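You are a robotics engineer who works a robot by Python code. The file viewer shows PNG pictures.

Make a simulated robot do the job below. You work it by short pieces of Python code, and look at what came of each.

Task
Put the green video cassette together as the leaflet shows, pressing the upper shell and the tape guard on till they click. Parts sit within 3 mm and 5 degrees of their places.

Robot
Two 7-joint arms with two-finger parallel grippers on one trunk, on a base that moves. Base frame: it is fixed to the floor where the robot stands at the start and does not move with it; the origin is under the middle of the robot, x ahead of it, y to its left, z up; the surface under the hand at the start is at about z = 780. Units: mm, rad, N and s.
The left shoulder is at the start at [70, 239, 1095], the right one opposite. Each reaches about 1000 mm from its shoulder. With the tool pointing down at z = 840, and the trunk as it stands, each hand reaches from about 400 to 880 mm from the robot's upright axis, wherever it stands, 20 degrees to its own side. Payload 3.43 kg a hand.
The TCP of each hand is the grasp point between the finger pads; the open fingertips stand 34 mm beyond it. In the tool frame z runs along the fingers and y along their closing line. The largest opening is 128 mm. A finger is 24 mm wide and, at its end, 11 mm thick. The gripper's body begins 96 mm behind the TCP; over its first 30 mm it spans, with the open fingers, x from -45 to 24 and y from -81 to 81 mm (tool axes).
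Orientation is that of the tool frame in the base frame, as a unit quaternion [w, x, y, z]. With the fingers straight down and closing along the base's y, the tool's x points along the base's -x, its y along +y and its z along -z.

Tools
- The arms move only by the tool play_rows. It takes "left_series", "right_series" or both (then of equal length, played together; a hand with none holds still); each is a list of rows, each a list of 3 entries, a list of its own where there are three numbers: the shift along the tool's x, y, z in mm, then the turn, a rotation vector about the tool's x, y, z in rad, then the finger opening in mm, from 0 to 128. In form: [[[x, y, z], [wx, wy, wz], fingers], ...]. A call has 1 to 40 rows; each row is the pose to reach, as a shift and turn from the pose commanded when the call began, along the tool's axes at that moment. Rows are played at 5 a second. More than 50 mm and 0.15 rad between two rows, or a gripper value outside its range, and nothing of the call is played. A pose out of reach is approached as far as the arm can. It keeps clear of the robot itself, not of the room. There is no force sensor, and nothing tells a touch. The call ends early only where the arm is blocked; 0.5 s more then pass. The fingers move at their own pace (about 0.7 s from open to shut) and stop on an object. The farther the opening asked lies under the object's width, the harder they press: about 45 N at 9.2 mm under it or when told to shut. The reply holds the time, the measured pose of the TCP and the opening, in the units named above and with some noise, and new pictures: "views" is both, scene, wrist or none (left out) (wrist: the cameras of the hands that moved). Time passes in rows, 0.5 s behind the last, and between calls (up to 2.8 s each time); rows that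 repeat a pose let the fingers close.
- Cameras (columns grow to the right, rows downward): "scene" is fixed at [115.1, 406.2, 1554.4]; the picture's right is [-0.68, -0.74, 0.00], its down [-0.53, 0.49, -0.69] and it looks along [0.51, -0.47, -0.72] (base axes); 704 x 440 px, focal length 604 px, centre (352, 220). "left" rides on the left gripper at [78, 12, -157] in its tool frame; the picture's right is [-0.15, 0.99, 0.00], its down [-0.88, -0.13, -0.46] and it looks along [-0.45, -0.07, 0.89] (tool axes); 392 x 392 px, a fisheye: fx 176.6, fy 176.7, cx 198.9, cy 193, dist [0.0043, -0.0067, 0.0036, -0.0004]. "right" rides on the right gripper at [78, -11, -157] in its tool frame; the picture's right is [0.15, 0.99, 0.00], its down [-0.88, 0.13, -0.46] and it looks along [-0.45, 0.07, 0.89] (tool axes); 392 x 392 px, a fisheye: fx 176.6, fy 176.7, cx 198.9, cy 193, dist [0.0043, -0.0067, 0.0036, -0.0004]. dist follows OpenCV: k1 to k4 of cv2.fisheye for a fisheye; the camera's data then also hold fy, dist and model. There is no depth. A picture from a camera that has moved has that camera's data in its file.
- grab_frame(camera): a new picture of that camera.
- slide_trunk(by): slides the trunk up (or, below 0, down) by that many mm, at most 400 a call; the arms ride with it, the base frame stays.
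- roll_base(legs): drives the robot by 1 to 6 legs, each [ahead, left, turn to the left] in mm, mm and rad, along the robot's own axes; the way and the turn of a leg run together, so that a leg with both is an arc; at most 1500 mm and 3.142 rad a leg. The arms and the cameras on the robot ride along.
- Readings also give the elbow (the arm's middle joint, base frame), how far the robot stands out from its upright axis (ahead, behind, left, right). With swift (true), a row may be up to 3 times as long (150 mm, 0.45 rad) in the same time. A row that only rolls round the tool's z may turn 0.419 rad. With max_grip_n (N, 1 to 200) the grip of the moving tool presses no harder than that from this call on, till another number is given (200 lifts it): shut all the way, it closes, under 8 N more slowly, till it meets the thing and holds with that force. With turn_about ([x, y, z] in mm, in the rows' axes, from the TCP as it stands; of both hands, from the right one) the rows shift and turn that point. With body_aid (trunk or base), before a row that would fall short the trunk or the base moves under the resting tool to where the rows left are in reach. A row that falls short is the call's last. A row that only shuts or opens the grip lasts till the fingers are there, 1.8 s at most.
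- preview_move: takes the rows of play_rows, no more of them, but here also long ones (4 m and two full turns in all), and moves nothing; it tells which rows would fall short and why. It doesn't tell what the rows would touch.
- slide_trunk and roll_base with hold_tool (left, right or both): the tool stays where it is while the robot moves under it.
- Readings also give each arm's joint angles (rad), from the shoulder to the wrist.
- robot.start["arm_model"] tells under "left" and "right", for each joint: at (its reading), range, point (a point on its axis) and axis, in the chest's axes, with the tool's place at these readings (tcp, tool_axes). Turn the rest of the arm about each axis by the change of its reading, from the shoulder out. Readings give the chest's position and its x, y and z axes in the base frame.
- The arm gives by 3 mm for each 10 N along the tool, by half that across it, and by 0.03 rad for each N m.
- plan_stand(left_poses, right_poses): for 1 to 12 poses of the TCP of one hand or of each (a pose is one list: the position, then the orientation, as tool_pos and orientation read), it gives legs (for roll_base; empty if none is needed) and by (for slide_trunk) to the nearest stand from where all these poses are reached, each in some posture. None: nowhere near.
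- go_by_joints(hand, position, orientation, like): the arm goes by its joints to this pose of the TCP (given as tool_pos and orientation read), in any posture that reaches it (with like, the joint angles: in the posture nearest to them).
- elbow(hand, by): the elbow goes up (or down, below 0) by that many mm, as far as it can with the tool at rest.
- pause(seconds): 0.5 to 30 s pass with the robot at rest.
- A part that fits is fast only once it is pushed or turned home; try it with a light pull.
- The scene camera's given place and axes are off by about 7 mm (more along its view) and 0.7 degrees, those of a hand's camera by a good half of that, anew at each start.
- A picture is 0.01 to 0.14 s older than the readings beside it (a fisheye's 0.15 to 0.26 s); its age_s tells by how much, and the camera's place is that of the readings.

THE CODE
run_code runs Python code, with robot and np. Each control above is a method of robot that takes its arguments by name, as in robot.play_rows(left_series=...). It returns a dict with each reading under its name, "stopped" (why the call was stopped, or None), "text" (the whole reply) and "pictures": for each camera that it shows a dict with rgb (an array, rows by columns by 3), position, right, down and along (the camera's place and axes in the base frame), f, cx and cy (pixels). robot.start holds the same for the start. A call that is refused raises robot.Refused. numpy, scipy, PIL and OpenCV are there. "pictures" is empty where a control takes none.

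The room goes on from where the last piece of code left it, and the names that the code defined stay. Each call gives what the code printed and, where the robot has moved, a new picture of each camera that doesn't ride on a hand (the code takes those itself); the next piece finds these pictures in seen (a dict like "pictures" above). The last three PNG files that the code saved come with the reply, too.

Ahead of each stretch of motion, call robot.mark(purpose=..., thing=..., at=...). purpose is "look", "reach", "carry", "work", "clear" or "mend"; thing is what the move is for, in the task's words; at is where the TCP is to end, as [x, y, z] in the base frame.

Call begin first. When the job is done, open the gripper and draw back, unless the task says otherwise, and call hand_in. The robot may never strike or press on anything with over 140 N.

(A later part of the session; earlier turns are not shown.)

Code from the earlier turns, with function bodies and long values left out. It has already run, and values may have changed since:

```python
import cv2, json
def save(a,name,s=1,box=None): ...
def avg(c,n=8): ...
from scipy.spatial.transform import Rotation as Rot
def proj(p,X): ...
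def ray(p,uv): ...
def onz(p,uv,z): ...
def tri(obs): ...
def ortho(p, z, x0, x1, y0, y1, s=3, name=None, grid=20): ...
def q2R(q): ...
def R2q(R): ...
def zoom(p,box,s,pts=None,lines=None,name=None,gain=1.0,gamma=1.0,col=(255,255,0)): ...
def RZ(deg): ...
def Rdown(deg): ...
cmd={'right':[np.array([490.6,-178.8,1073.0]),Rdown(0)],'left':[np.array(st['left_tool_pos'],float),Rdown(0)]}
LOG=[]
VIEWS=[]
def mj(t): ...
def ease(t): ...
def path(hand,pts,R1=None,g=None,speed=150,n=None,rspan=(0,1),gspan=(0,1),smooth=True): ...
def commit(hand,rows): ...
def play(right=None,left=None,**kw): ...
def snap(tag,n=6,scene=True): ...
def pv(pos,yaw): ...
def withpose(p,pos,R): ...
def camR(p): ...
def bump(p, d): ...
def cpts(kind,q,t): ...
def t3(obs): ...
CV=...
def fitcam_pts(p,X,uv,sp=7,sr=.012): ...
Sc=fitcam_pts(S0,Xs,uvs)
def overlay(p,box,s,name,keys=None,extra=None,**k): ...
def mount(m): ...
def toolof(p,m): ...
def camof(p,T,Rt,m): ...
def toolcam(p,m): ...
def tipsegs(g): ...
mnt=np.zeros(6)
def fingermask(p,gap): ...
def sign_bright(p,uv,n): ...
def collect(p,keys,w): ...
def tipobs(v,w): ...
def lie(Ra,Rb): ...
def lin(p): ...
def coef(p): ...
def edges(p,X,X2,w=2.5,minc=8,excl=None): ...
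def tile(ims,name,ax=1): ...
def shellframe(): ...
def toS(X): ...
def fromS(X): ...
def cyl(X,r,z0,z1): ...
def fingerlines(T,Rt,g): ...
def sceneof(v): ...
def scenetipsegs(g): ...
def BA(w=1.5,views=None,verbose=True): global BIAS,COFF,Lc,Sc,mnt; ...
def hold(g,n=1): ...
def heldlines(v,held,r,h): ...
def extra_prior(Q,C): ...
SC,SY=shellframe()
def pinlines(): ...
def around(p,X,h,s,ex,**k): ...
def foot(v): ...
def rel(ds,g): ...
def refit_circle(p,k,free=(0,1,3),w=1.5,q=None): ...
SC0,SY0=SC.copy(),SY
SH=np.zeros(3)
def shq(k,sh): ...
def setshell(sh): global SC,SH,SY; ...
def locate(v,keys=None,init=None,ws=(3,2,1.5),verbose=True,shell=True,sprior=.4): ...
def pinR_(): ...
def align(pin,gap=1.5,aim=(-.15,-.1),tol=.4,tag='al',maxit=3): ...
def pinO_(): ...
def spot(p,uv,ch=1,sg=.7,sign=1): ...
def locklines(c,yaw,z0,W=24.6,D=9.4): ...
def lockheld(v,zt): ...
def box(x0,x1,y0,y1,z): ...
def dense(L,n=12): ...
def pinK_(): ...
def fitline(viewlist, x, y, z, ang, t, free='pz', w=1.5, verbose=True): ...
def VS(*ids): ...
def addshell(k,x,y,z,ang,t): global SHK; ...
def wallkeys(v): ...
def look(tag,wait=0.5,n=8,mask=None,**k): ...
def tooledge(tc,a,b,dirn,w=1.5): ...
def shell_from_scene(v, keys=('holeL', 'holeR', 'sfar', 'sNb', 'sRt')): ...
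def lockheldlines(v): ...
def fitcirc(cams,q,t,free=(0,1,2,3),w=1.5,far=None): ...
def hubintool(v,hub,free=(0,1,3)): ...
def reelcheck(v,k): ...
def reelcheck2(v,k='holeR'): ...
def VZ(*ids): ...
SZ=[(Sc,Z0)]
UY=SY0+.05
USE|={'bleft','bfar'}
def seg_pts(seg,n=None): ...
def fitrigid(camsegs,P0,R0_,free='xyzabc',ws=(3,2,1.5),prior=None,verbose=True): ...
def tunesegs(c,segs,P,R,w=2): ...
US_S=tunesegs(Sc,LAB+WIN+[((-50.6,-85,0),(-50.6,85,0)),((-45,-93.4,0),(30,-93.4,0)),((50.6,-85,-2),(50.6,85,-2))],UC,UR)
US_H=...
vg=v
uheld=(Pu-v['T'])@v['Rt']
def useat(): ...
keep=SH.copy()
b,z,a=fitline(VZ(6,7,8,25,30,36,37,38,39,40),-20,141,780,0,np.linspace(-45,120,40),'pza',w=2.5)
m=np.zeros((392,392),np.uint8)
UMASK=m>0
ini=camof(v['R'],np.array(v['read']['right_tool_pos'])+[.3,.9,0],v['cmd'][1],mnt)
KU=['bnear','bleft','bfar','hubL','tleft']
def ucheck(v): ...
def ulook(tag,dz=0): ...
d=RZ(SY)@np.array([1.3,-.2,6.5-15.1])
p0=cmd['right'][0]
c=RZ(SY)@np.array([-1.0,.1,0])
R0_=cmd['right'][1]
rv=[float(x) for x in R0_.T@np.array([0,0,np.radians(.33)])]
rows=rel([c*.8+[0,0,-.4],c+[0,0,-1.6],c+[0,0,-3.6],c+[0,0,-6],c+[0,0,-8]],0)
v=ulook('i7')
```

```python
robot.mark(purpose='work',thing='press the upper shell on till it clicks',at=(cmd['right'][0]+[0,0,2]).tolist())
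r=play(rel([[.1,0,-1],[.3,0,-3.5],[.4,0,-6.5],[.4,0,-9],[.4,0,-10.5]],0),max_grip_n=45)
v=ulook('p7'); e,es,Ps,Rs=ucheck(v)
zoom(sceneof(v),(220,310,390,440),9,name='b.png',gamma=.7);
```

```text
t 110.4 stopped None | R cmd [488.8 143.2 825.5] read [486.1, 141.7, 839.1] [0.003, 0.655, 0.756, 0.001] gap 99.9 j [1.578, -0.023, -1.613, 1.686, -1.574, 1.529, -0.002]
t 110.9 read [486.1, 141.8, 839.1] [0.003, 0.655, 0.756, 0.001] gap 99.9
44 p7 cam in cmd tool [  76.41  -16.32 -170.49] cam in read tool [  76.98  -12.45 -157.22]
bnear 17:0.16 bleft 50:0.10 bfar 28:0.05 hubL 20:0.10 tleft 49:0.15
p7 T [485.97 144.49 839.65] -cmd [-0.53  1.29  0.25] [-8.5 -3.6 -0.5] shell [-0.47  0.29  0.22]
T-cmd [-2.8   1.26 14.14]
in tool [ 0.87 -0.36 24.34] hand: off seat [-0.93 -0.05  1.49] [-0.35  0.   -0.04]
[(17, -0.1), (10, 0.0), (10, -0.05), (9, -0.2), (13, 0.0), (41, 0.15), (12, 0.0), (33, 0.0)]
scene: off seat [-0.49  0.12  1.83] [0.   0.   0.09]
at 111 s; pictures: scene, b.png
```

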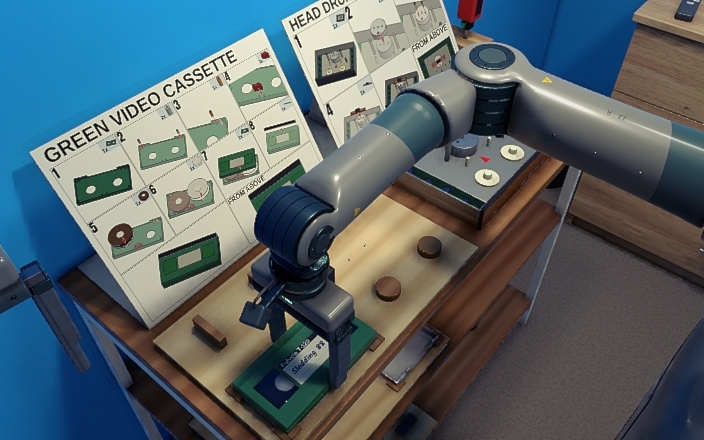

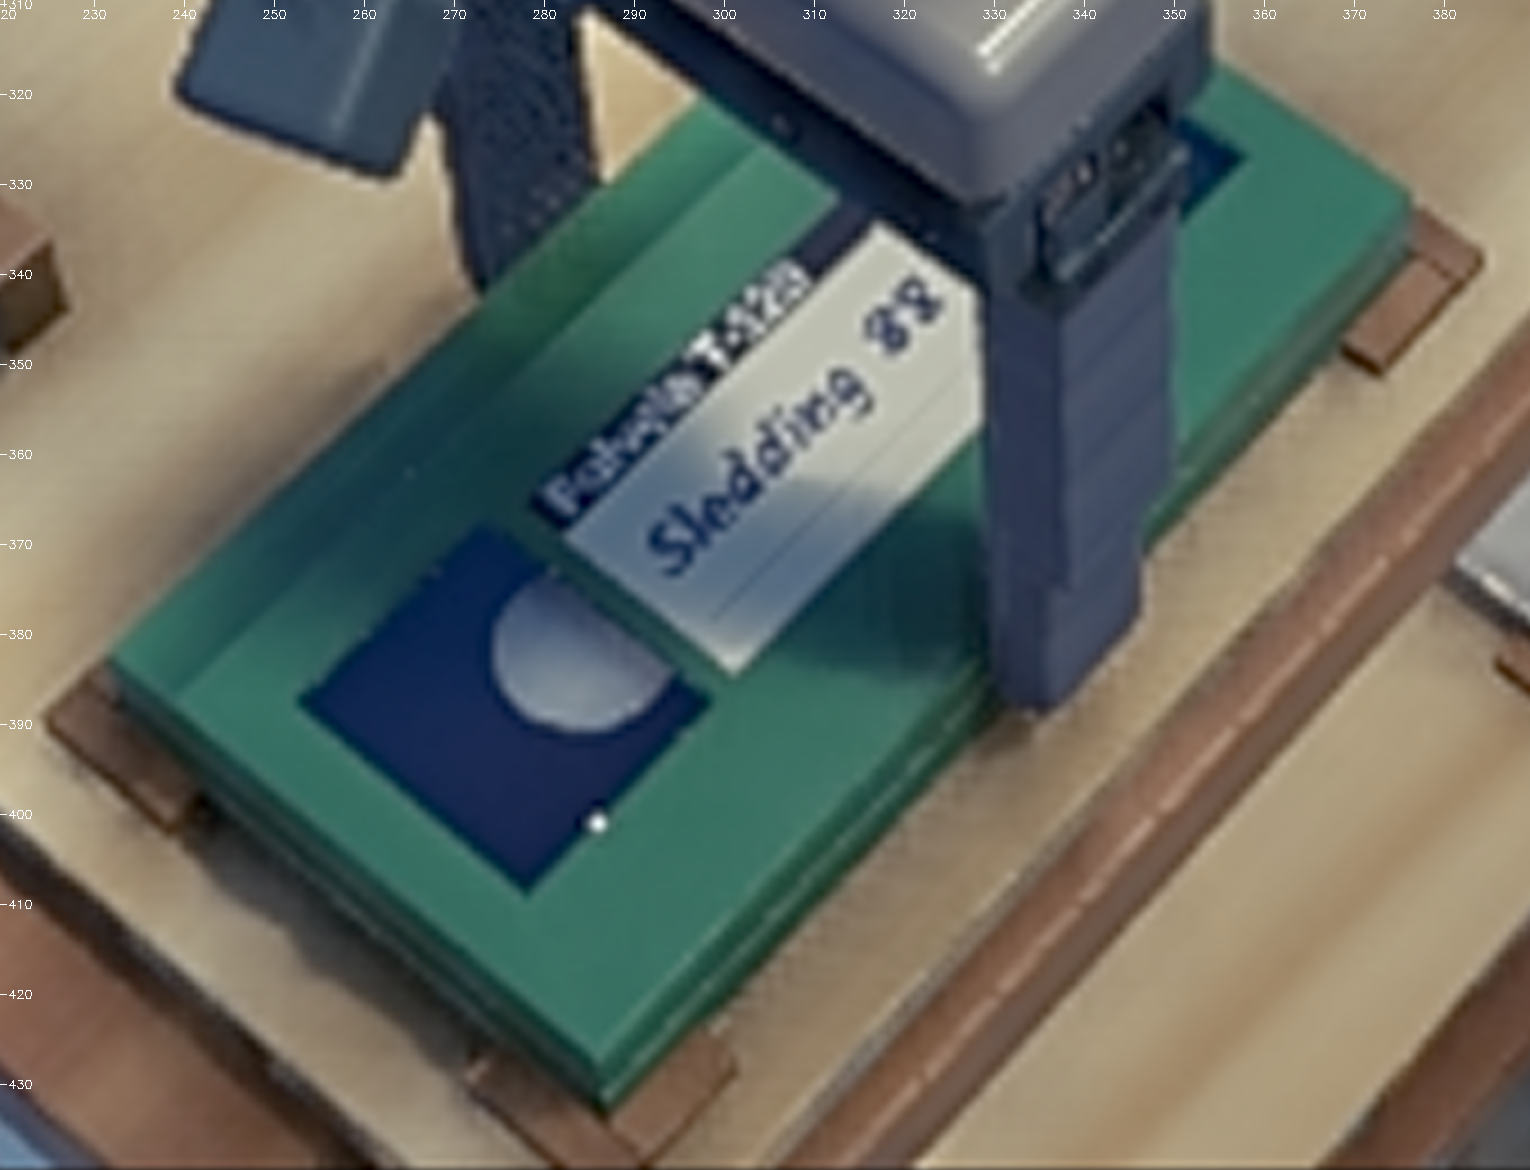

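```python
vp=v
robot.mark(purpose='work',thing='light pull on the upper shell',at=(v['T']+[0,0,4]).tolist())
r=play(rel([[0,0,4],[0,0,10],[0,0,14],[0,0,16.5],[0,0,18.3]],0))
v=ulook('pull7'); e,es,Ps,Rs=ucheck(v)
for w in(vp,v):
    print('hub in scene',toS(refit_circle(sceneof(w),None,q=CV['hubL'][1],free=(0,1),w=2.5)[:3]))
tile([zoom(sceneof(w),(260,360,345,440),10,gamma=.7) for w in(vp,v)],'b.png');
```

```text
t 112.3 stopped None | R cmd [488.8 143.2 843.8] read [487.1, 142.4, 842.0] [0.004, 0.656, 0.754, -0.001] gap 99.9 j [1.587, -0.026, -1.607, 1.689, -1.566, 1.536, 0.003]
t 112.8 read [487.1, 142.4, 842.2] [0.003, 0.656, 0.754, -0.002] gap 99.9
45 pull7 cam in cmd tool [  79.    -15.34 -155.49] cam in read tool [  78.44  -13.58 -157.68]
bnear 17:0.07 bleft 50:0.11 bfar 28:0.06 hubL 20:0.06 tleft 49:0.20
pull7 T [485.83 144.83 842.19] -cmd [-1.67  1.03 -0.31] [-9.2 -7.3 -1.9] shell [-0.47  0.29  0.22]
T-cmd [-2.93  1.6  -1.62]
in tool [ 0.85 -0.3  24.03] hand: off seat [-0.88  0.26  4.35] [-0.23 -0.96 -0.08]
[(17, -0.09), (10, 0.03), (10, -0.15), (10, -0.17), (13, 0.16), (40, 0.16), (13, -0.29), (31, -0.05)]
scene: off seat [0.31 0.28 4.37] [0.   0.   0.21]
hub in scene [-3.14735174e-01  4.60103262e+01  8.09263896e+02]
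hub in scene [  1.76764328  45.3434384  809.2638958 ]
at 113 s; pictures: scene, b.png
```

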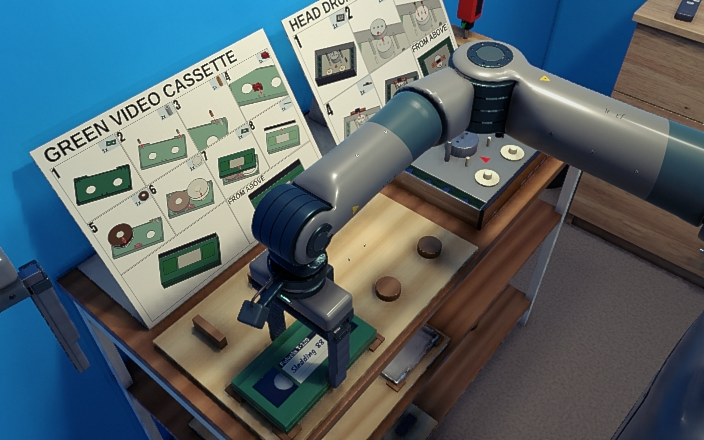

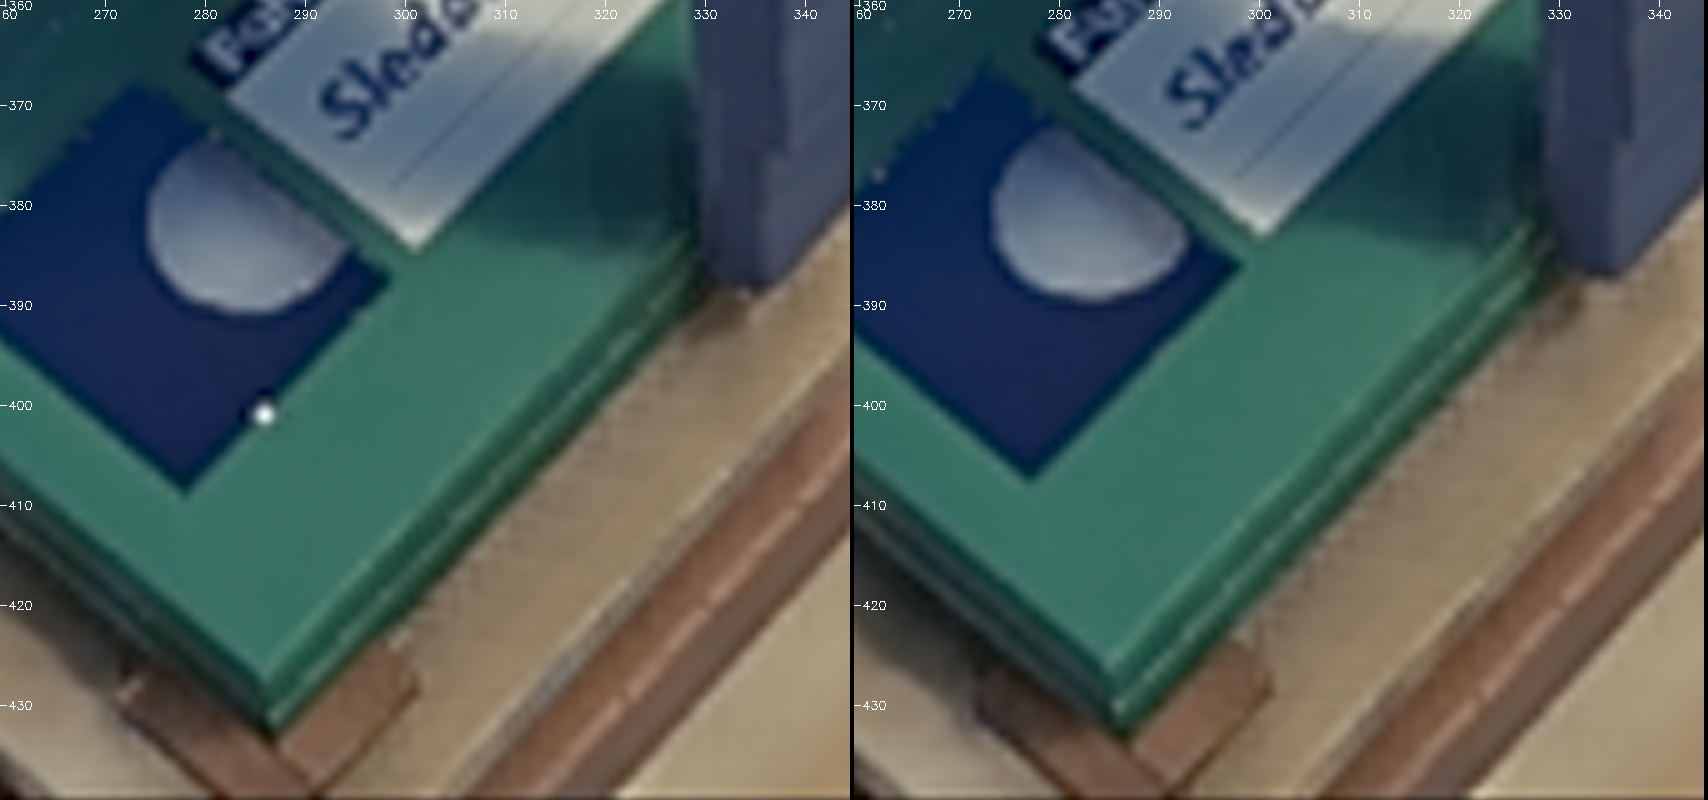

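```python
a=zoom(Sc,(280,175,375,260),12,gamma=.55)
b=zoom(VIEWS[33]['C'],(240,80,335,200),8.5,gamma=.55)
tile([a,b],'a.png')
a=zoom(VIEWS[18]['C'],(50,195,150,240),16,gamma=.55); b=zoom(VIEWS[1]['C'],(140,200,240,232),16,gamma=.55); c=zoom(VIEWS[6]['C'],(8,190,88,226),20,gamma=.55)
tile([a,b,c],'b.png',0)
a=zoom(VIEWS[33]['C'],(320,190,392,285),10,gamma=1); b=zoom(VIEWS[39]['C'],(260,145,335,235),10.5,gamma=.6)
tile([a,b],'c.png');
```

```text
at 113 s; pictures: a.png, b.png, c.png
```

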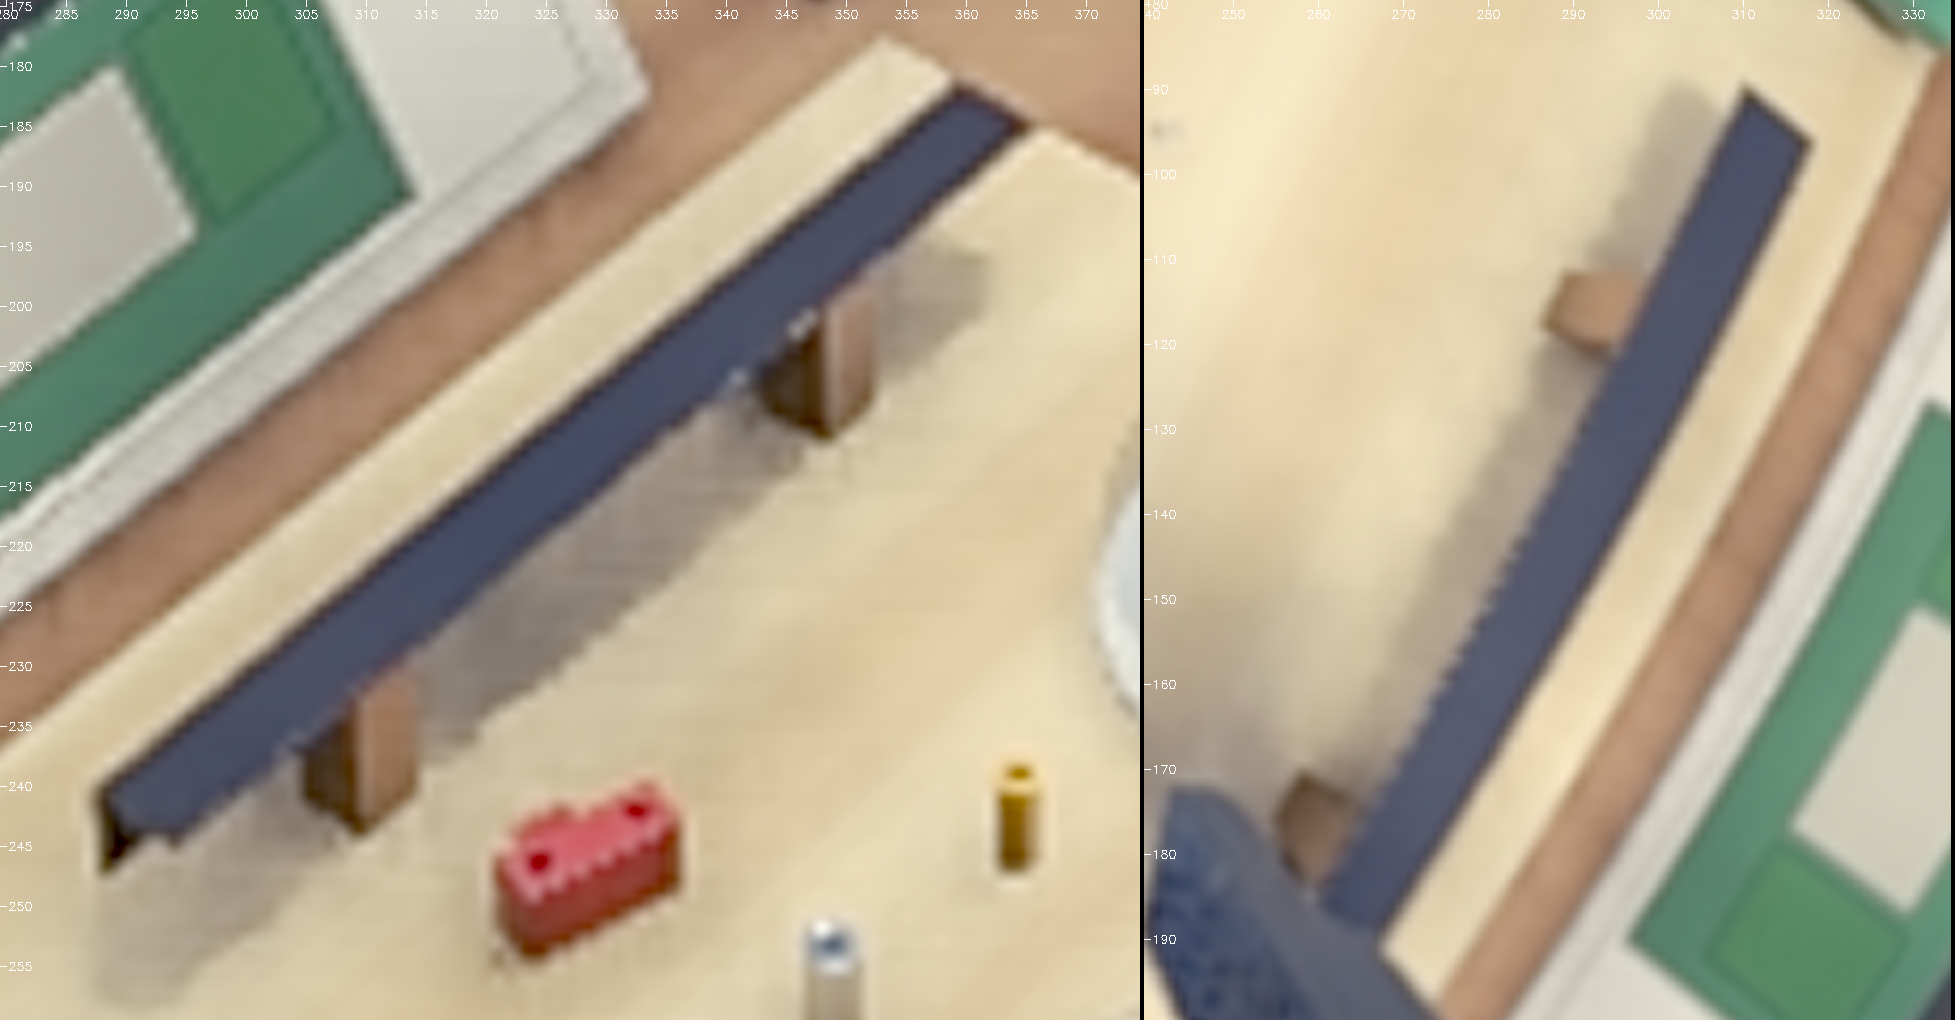

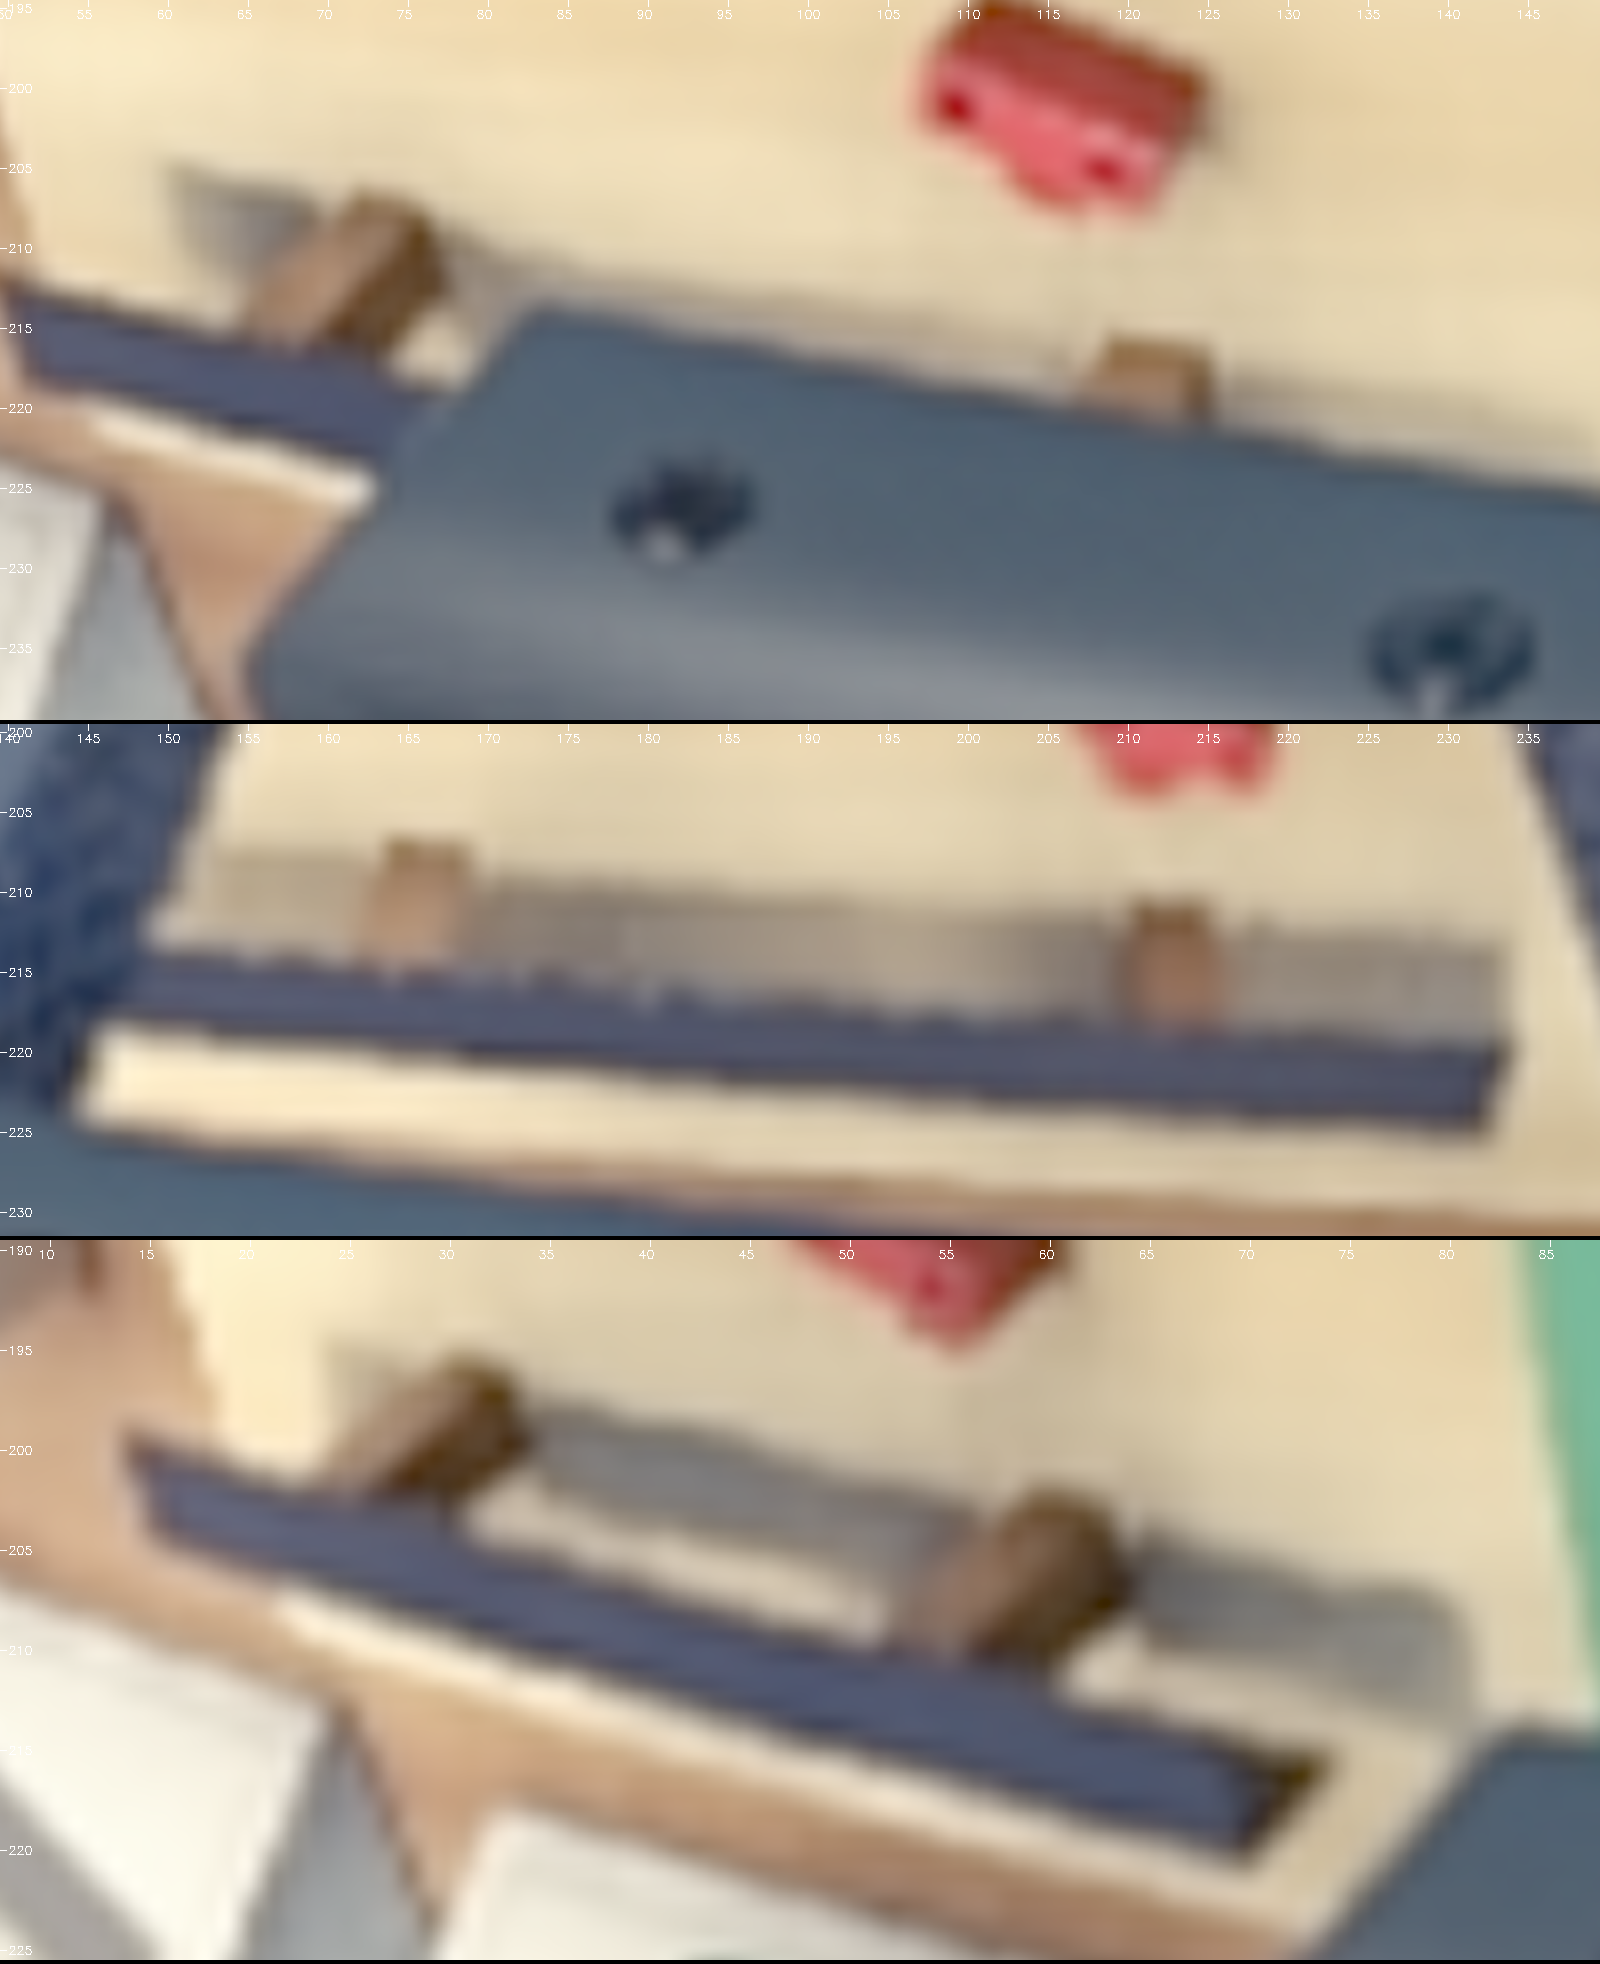

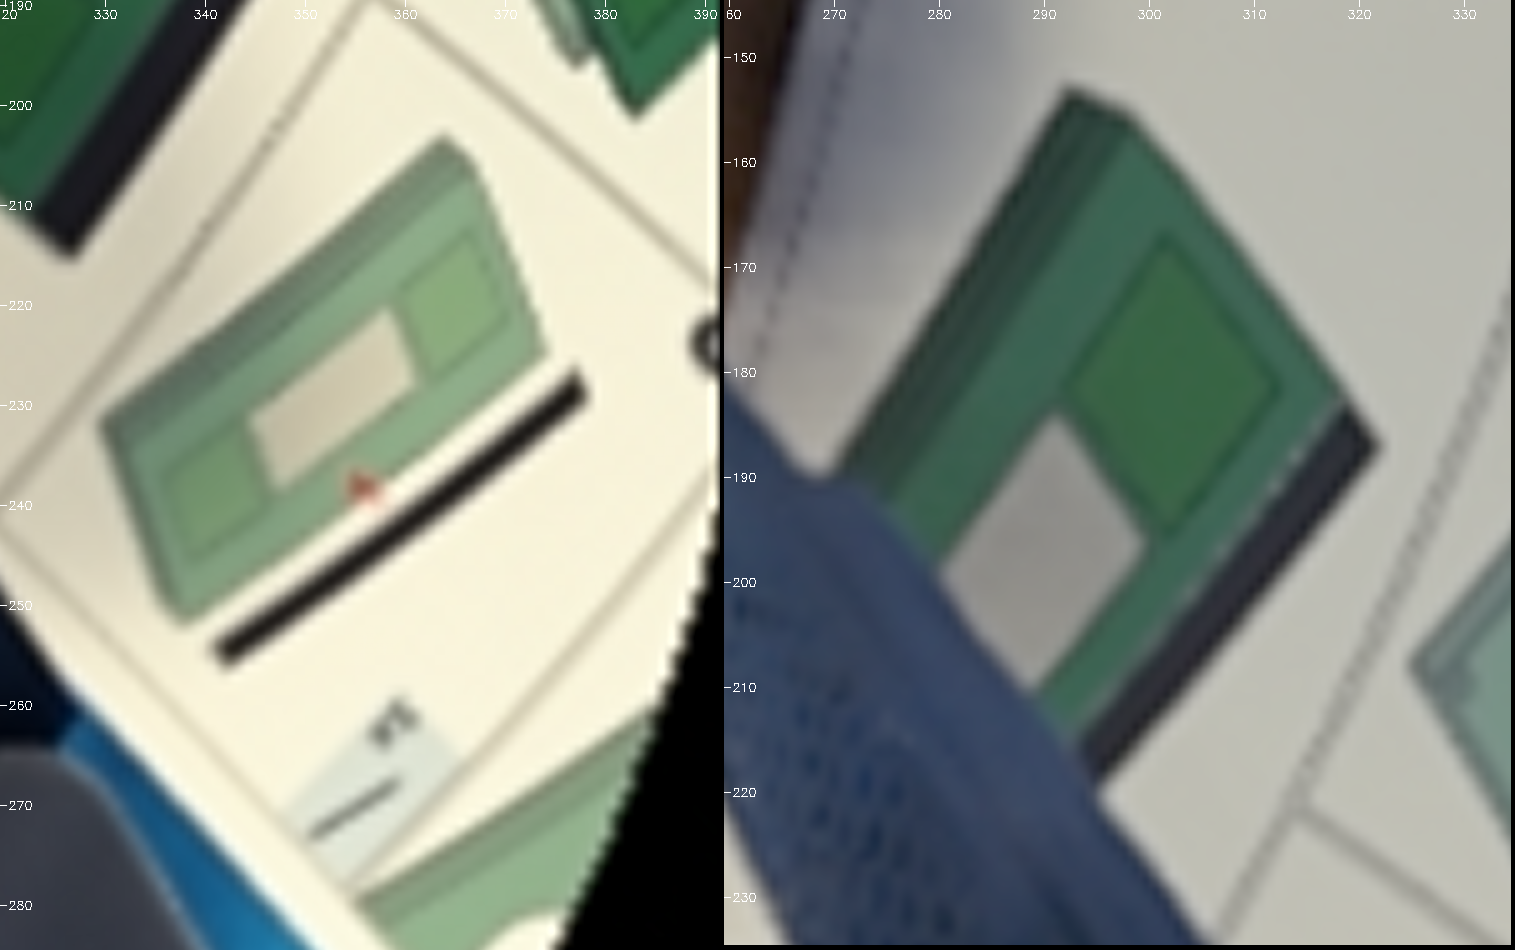

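```python
keep=SH.copy(); setshell([0,0,0])
V33=VIEWS[33]['C']; V1=VIEWS[1]['C']; V6=VIEWS[6]['C']
for nm,o in(('far-left',[(Sc,(287.4,240.3)),(V33,(318.2,96.3)),(V1,(232.6,225.6)),(V6,(70,221))]),('near-left',[(Sc,(294,245.2)),(V33,(310.4,89.8)),(V1,(234.2,219.3))]),
            ('far-right',[(Sc,(359.6,181.3)),(V6,(15.3,204.2)),(VIEWS[18]['C'],(51.6,218.4))]),('near-right',[(Sc,(365.4,184.8)),(V6,(13.6,199)),(VIEWS[18]['C'],(50,212.2))]),
            ('bottom-left',[(Sc,(288,247.5)),(V6,(74.2,215.3))])):
    X,e=tri([(p,np.array(u)) for p,u in o]); print(nm,np.round(toS(X),1),e)
setshell(keep)
```

```text
far-left [ 166.1 -134.2  820.6] [array([-0. ,  0.1]), array([0.1, 0.2]), array([ 0.1, -0. ]), array([-0. , -0.1])]
near-left [ 151.1 -133.8  819.6] [array([0. , 0.1]), array([-0.2, -0.1]), array([-0. ,  0.2])]
far-right [ 165.8 -318.6  819.8] [array([-0.1,  0.4]), array([0.1, 0.4]), array([-0.5, -0.3])]
near-right [ 151.8 -317.6  820. ] [array([-0.1,  0.5]), array([0.2, 0.4]), array([-0.6, -0.2])]
bottom-left [ 163.9 -132.5  805.9] [array([0.4, 0.1]), array([0.1, 0.3])]
at 113 s; pictures: none, as the robot has not moved
```

```python
keep=SH.copy(); setshell([0,0,0])
t=np.linspace(-85,85,50)
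print('near'); gn=fitline(SZ+VZ(1,33,34,35,6,7,18),151.2,-226,819,90,t,'pza')
print('far'); gf=fitline(SZ+VZ(1,33,34,35,6,7,18),166,-226,820.3,90,t,'pza')
t=np.linspace(-4,4,6)
print('left'); gl=fitline(VZ(1,33,34,35,0),158.5,-134,820.3,0,t,'p')
print('right'); gr=fitline(SZ+VZ(18,22,11,0),158.5,-318.6,820.3,0,t,'p')
# step on the upper shell, from the views where it lay on its bars
t=np.linspace(10,85,25)
print('step'); fitline(VZ(39),179,0.7,813.8,90,t,'p',w=2.5); fitline(SZ,179,0.7,813.8,90,np.linspace(-85,85,40),'p',w=2)
print('far'); fitline(VZ(39)+SZ+VZ(36,37),192.3,0.7,811.5,90,t,'pz',w=1.5)
setshell(keep)
a=zoom(Sc,(158,312,200,350),20,gamma=.6); b=zoom(VIEWS[45]['R'],(232,85,272,123),20,gamma=.6)
tile([a,b],'a.png');
```

```text
near
[ 150.39 -226.  ] 819.55 -0.114 [(43, -0.15), (41, 0.1), (34, 0.23), (28, -0.1), (27, -0.25), (35, 0.0), (34, 0.15), (10, 0.1)]
far
[ 167.05 -226.  ] 820.52 -0.178 [(50, 0.0), (33, -0.05), (37, 0.2), (33, -0.2), (36, -0.2), (49, 0.05), (48, 0.15), (9, 0.15)]
left
[ 158.5  -132.95] 820.3 0.0 [(6, 0.03), (6, -0.07), (6, 0.25), (6, -0.12)]
right
[ 158.5  -319.49] 820.3 0.0 [(6, -0.02), (6, -0.07), (6, -0.05), (6, 0.0), (6, 0.2)]
step
[177.76   0.7 ] 813.8 0.0 [(11, -0.04)]
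[177.04   0.7 ] 813.8 0.0 [(40, -0.0)]
far
[191.56   0.7 ] 813.17 0.0 [(6, -0.64), (25, 0.25), (25, -0.75), (25, 0.11)]
at 113 s; pictures: a.png
```

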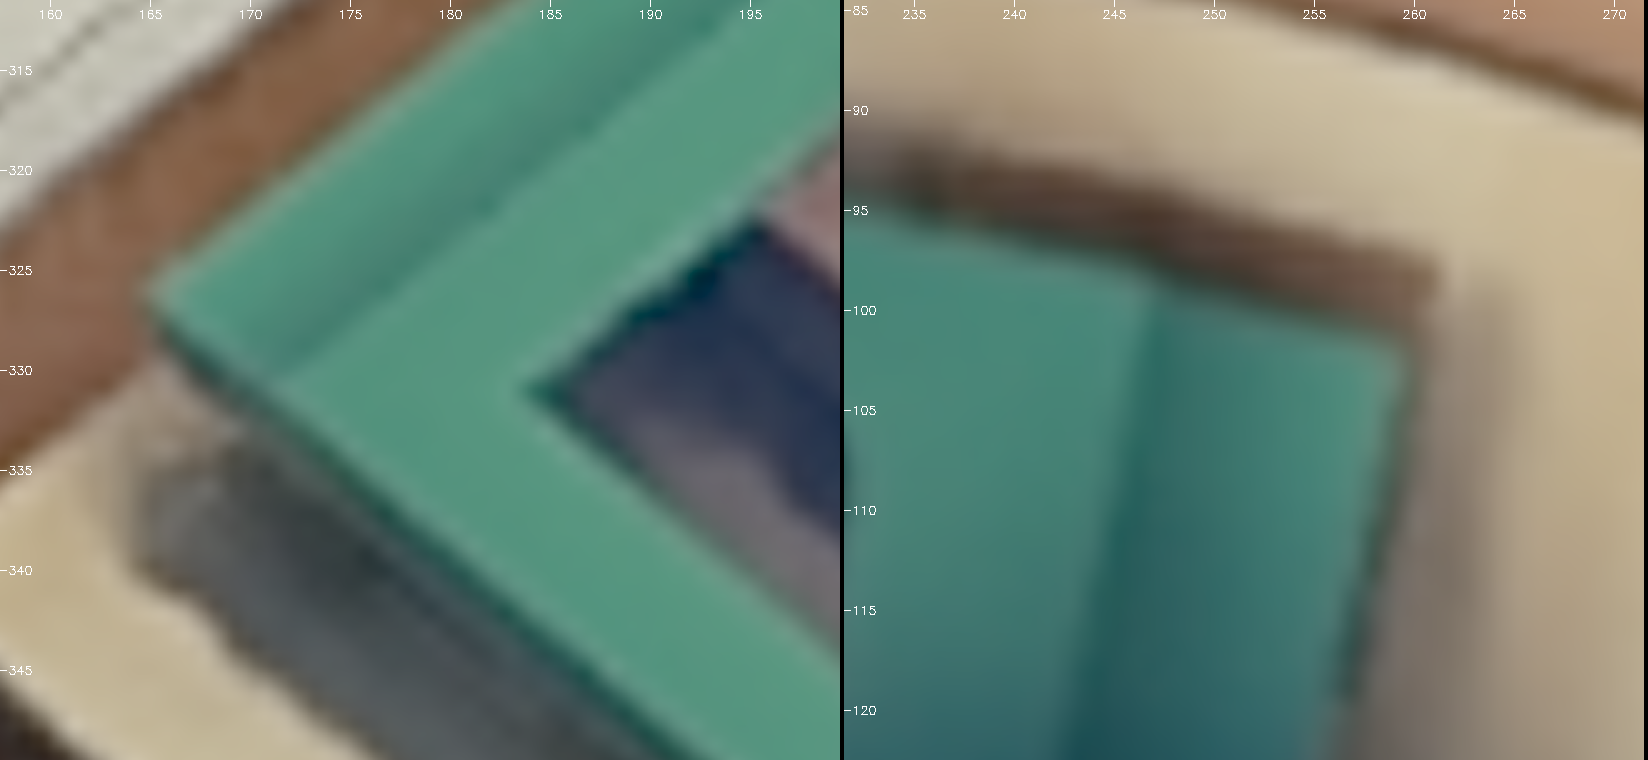

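```python
r=play(rel([[0,0,-2],[0,0,-4],[0,0,-4.6]],0))
robot.mark(purpose='clear',thing='upper shell',at=(cmd['right'][0]+[0,0,30]).tolist())
r=play(hold(113))
keep=SH.copy(); setshell([0,0,0]); GC=fromS([158.7,-226.2,820.3]); setshell(keep); GY=SY0-.15
Rgd=Rdown(GY-90)
tgt=GC+[0,0,-3.5+34]+[1.3,-0.3,0.5]
robot.mark(purpose='reach',thing='tape guard',at=tgt.tolist())
p0=cmd['right'][0]
rows=path('right',[p0+[0,0,18],p0+[0,0,45],tgt+[-10,10,42],tgt+[0,0,9]],Rgd,30,n=15,gspan=(.25,.75))
print(robot.preview_move(right_series=rows)['text'])
r=play(rows)
USE={'bnear','bright','bfar','bleft'}
v=look('g8pre',shell=False)
overlay(v['C'],(0,0,392,270),4.5,'a.png',keys=USE); zoom(sceneof(v),(200,150,420,440),5,name='b.png');
```

```text
t 113.6 stopped None | R cmd [488.8 143.2 839.2] read [486.0, 142.6, 838.4] [0.003, 0.657, 0.754, 0.0] gap 99.9 j [1.581, -0.024, -1.611, 1.691, -1.573, 1.531, 0.003]
t 114.2 stopped None | R cmd [488.8 143.2 839.2] read [486.9, 143.0, 837.1] [0.002, 0.657, 0.754, 0.0] gap 113.2 j [1.58, -0.024, -1.613, 1.689, -1.573, 1.529, 0.002]
every row is in reach
t 117.8 stopped None | R cmd [674.6 -57.8 860.3] read [672.5, -59.2, 858.3] [0.001, 0.659, 0.752, -0.002] gap 30.1 j [1.599, 0.325, -1.592, 1.428, -1.546, 1.564, -0.602]
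t 118.3 read [672.4, -59.1, 858.4] gap 30.1
46 g8pre cam in cmd tool [  77.06  -14.86 -156.  ] cam in read tool [  77.28  -12.7  -158.25]
bnear 45:0.10 bfar 31:0.10
g8pre T [672.47 -58.13 859.79] -cmd [-2.1  -0.29 -0.51] [-5.7 -0.5  1. ] shell [-0.47  0.29  0.22]
at 118 s; pictures: scene, a.png, b.png
```

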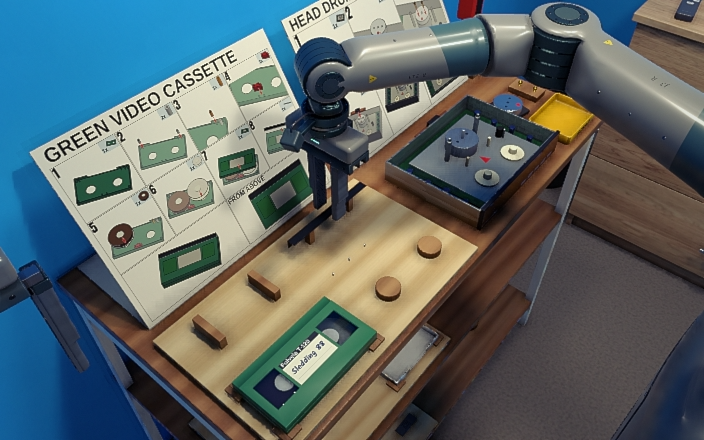

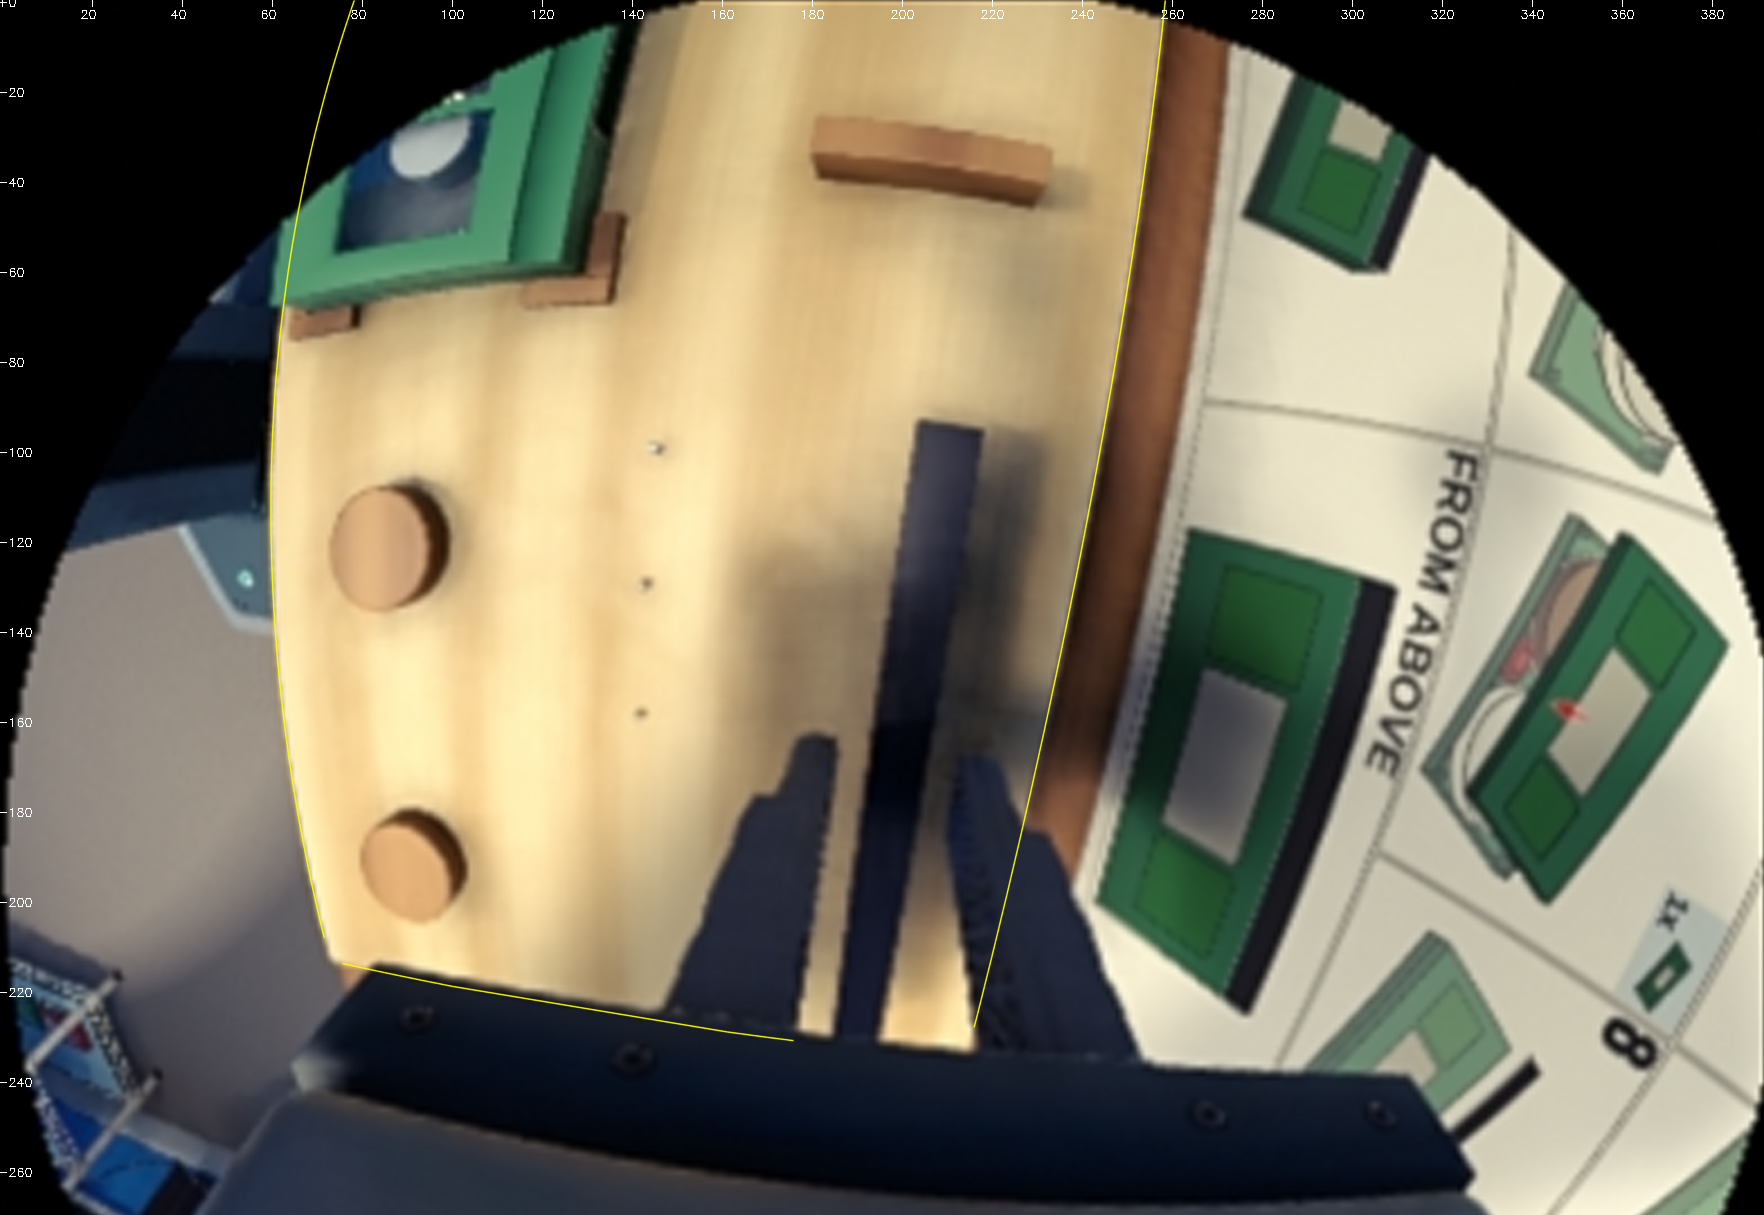

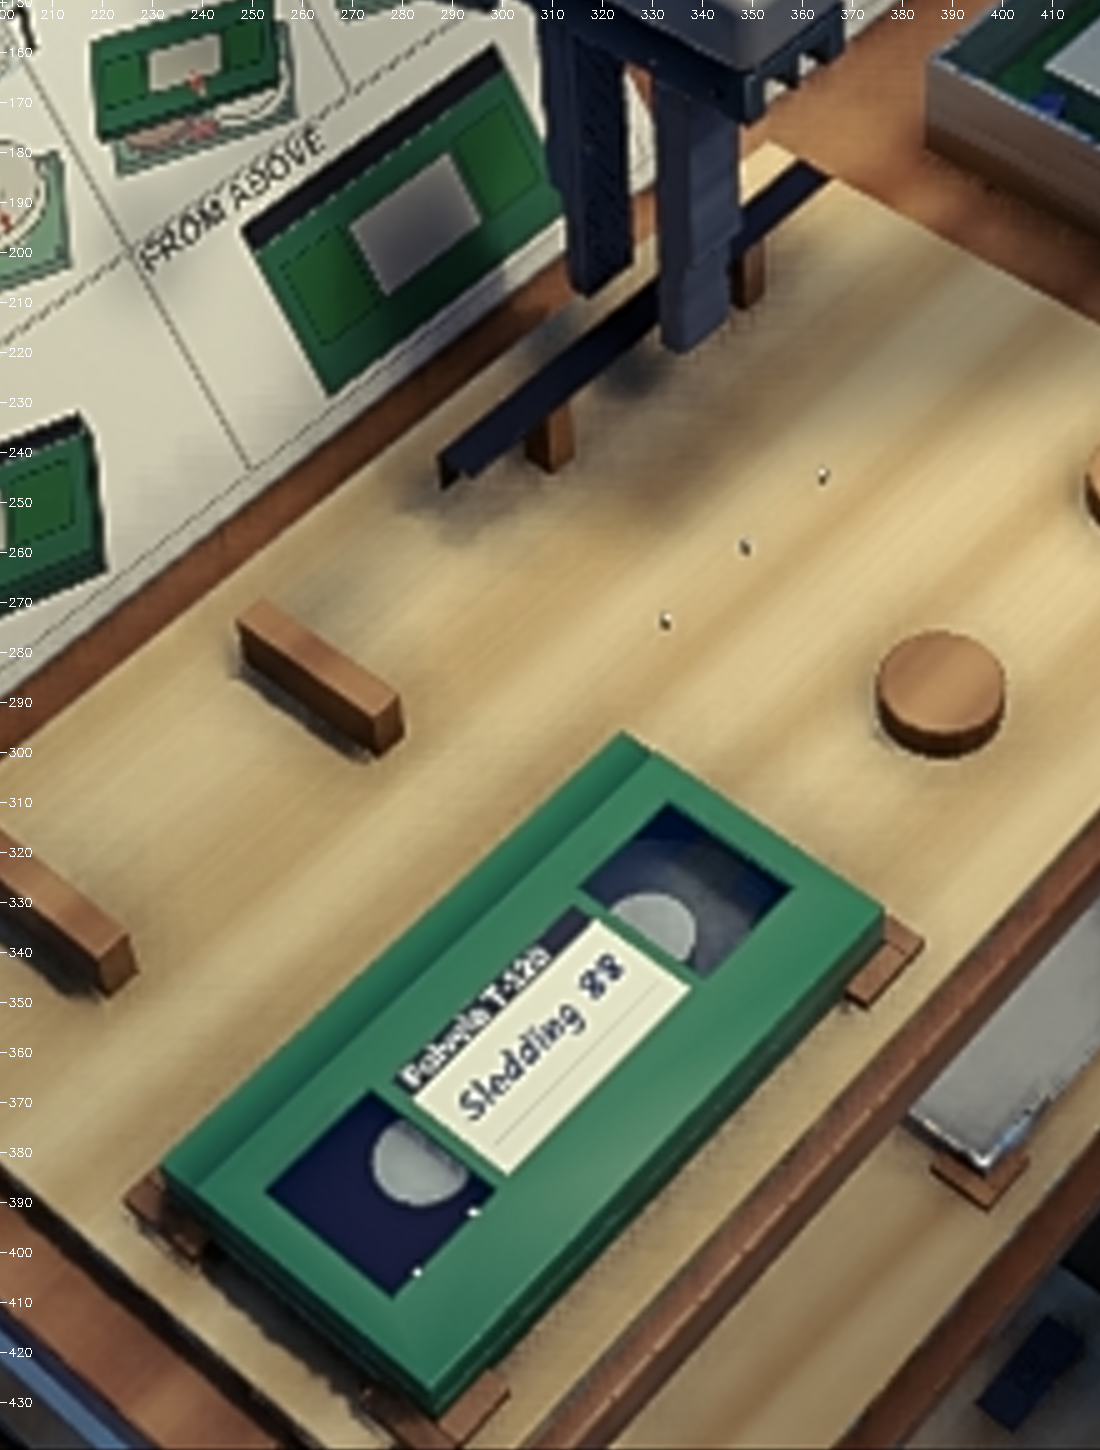

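```python
keep=SH.copy(); setshell([0,0,0])
CV['gN']=['l',np.r_[fromS([150.39,-226,819.55]),np.radians(SY0+90)+gn[2]],np.linspace(-85,88,50)]
CV['gF']=['l',np.r_[fromS([167.05,-226,820.52]),np.radians(SY0+90)+gf[2]],np.linspace(-85,88,50)]
CV['gL']=['l',np.r_[fromS([158.6,-132.95,820.3]),np.radians(SY0)],np.linspace(-5,5,8)]
setshell(keep)
# the bars' tops as further landmarks
S46=sceneof(v)
def tri2(a,b,pb): 
    X,e=tri([(S46,np.array(a)),(pb,np.array(b))]); return X,e
KG=['bnear','bfar','gN','gF','gL']
locate(v,keys=KG,shell=False); print('guard in tool',(GC-v['T'])@v['Rt'])
for a,b in(((279.3,289),(180.3,25.3)),((246.5,273.8),(233,32.3)),((252,269.3),(233,38))):
    X,e=tri2(a,b,v['C']); print(np.round(toS(X),1),e)
# cassette
sh=shell_from_scene(v,('sNb','sLb')); print('lower shell',sh)
for z in(814.3,815.3):
    Ps,Rs=fitrigid([(S46,US_S)],np.r_[useat()[:2],z],RZ(SY),'xyc',verbose=False); print(z,np.round((Ps-useat())@RZ(SY),2),np.degrees(lie(Rs,RZ(SY)))[2])
RW=[((-25.5,-46,0),(-25.5,-78,0)),((22.2,-46,0),(22.2,-78,0)),((-21,-82.4,0),(18,-82.4,0)),((-45,-93.5,0),(30,-93.5,0)),((35.7,-40,0),(35.7,-88,0))]
c=dict(v['C']); P,R=fitrigid([(S46,US_S),(c,RW[:3])],np.r_[useat()[:2],815],RZ(SY),'xyzc'); print(np.round(P,2),np.round((P-useat())@RZ(SY),2),np.degrees(lie(R,RZ(SY)))[2])
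ex=[P+np.array(s)@R.T for s in RW]
overlay(v['C'],(55,0,150,85),14,'a.png',keys=[],extra=[dense(e) for e in ex],gamma=.8);
```

```text
bnear 45:0.10 bfar 31:0.11 gN 48:0.15 gF 41:0.20 gL 8:0.05
g8pre T [673.07 -57.61 859.13] -cmd [-1.5   0.23 -1.17] [-7.3  3.9  1.1] shell [-0.47  0.29  0.22]
guard in tool [ 0.3024212   0.39624718 38.82997818]
[111.9 -55.4 817.6] [array([-2. , -0.2]), array([-2.3,  1.4])]
[173.5 -49.4 810.3] [array([0.2, 0.1]), array([ 0.2, -0.1])]
[173.1 -59.4 812.9] [array([-0.7, -0.2]), array([-0.9,  0.3])]
lower shell [ 2.39752946e+05 -1.71942147e+06 -2.12247052e-02]
814.3 [ 0.07 -0.17  0.5 ] -0.019817150634122767
815.3 [-0.38  0.26  1.5 ] -0.021646083638838853
[(22, 0.05), (10, 0.11), (10, 0.03), (10, 0.1), (10, -0.08), (13, 0.21), (56, -0.1), (25, -0.05), (56, 0.05), (8, -0.26), (13, -0.27)]
[486.61 145.01 814.24] [ 0.07 -0.27  0.44] -0.04974262255870604
at 118 s; pictures: a.png
```

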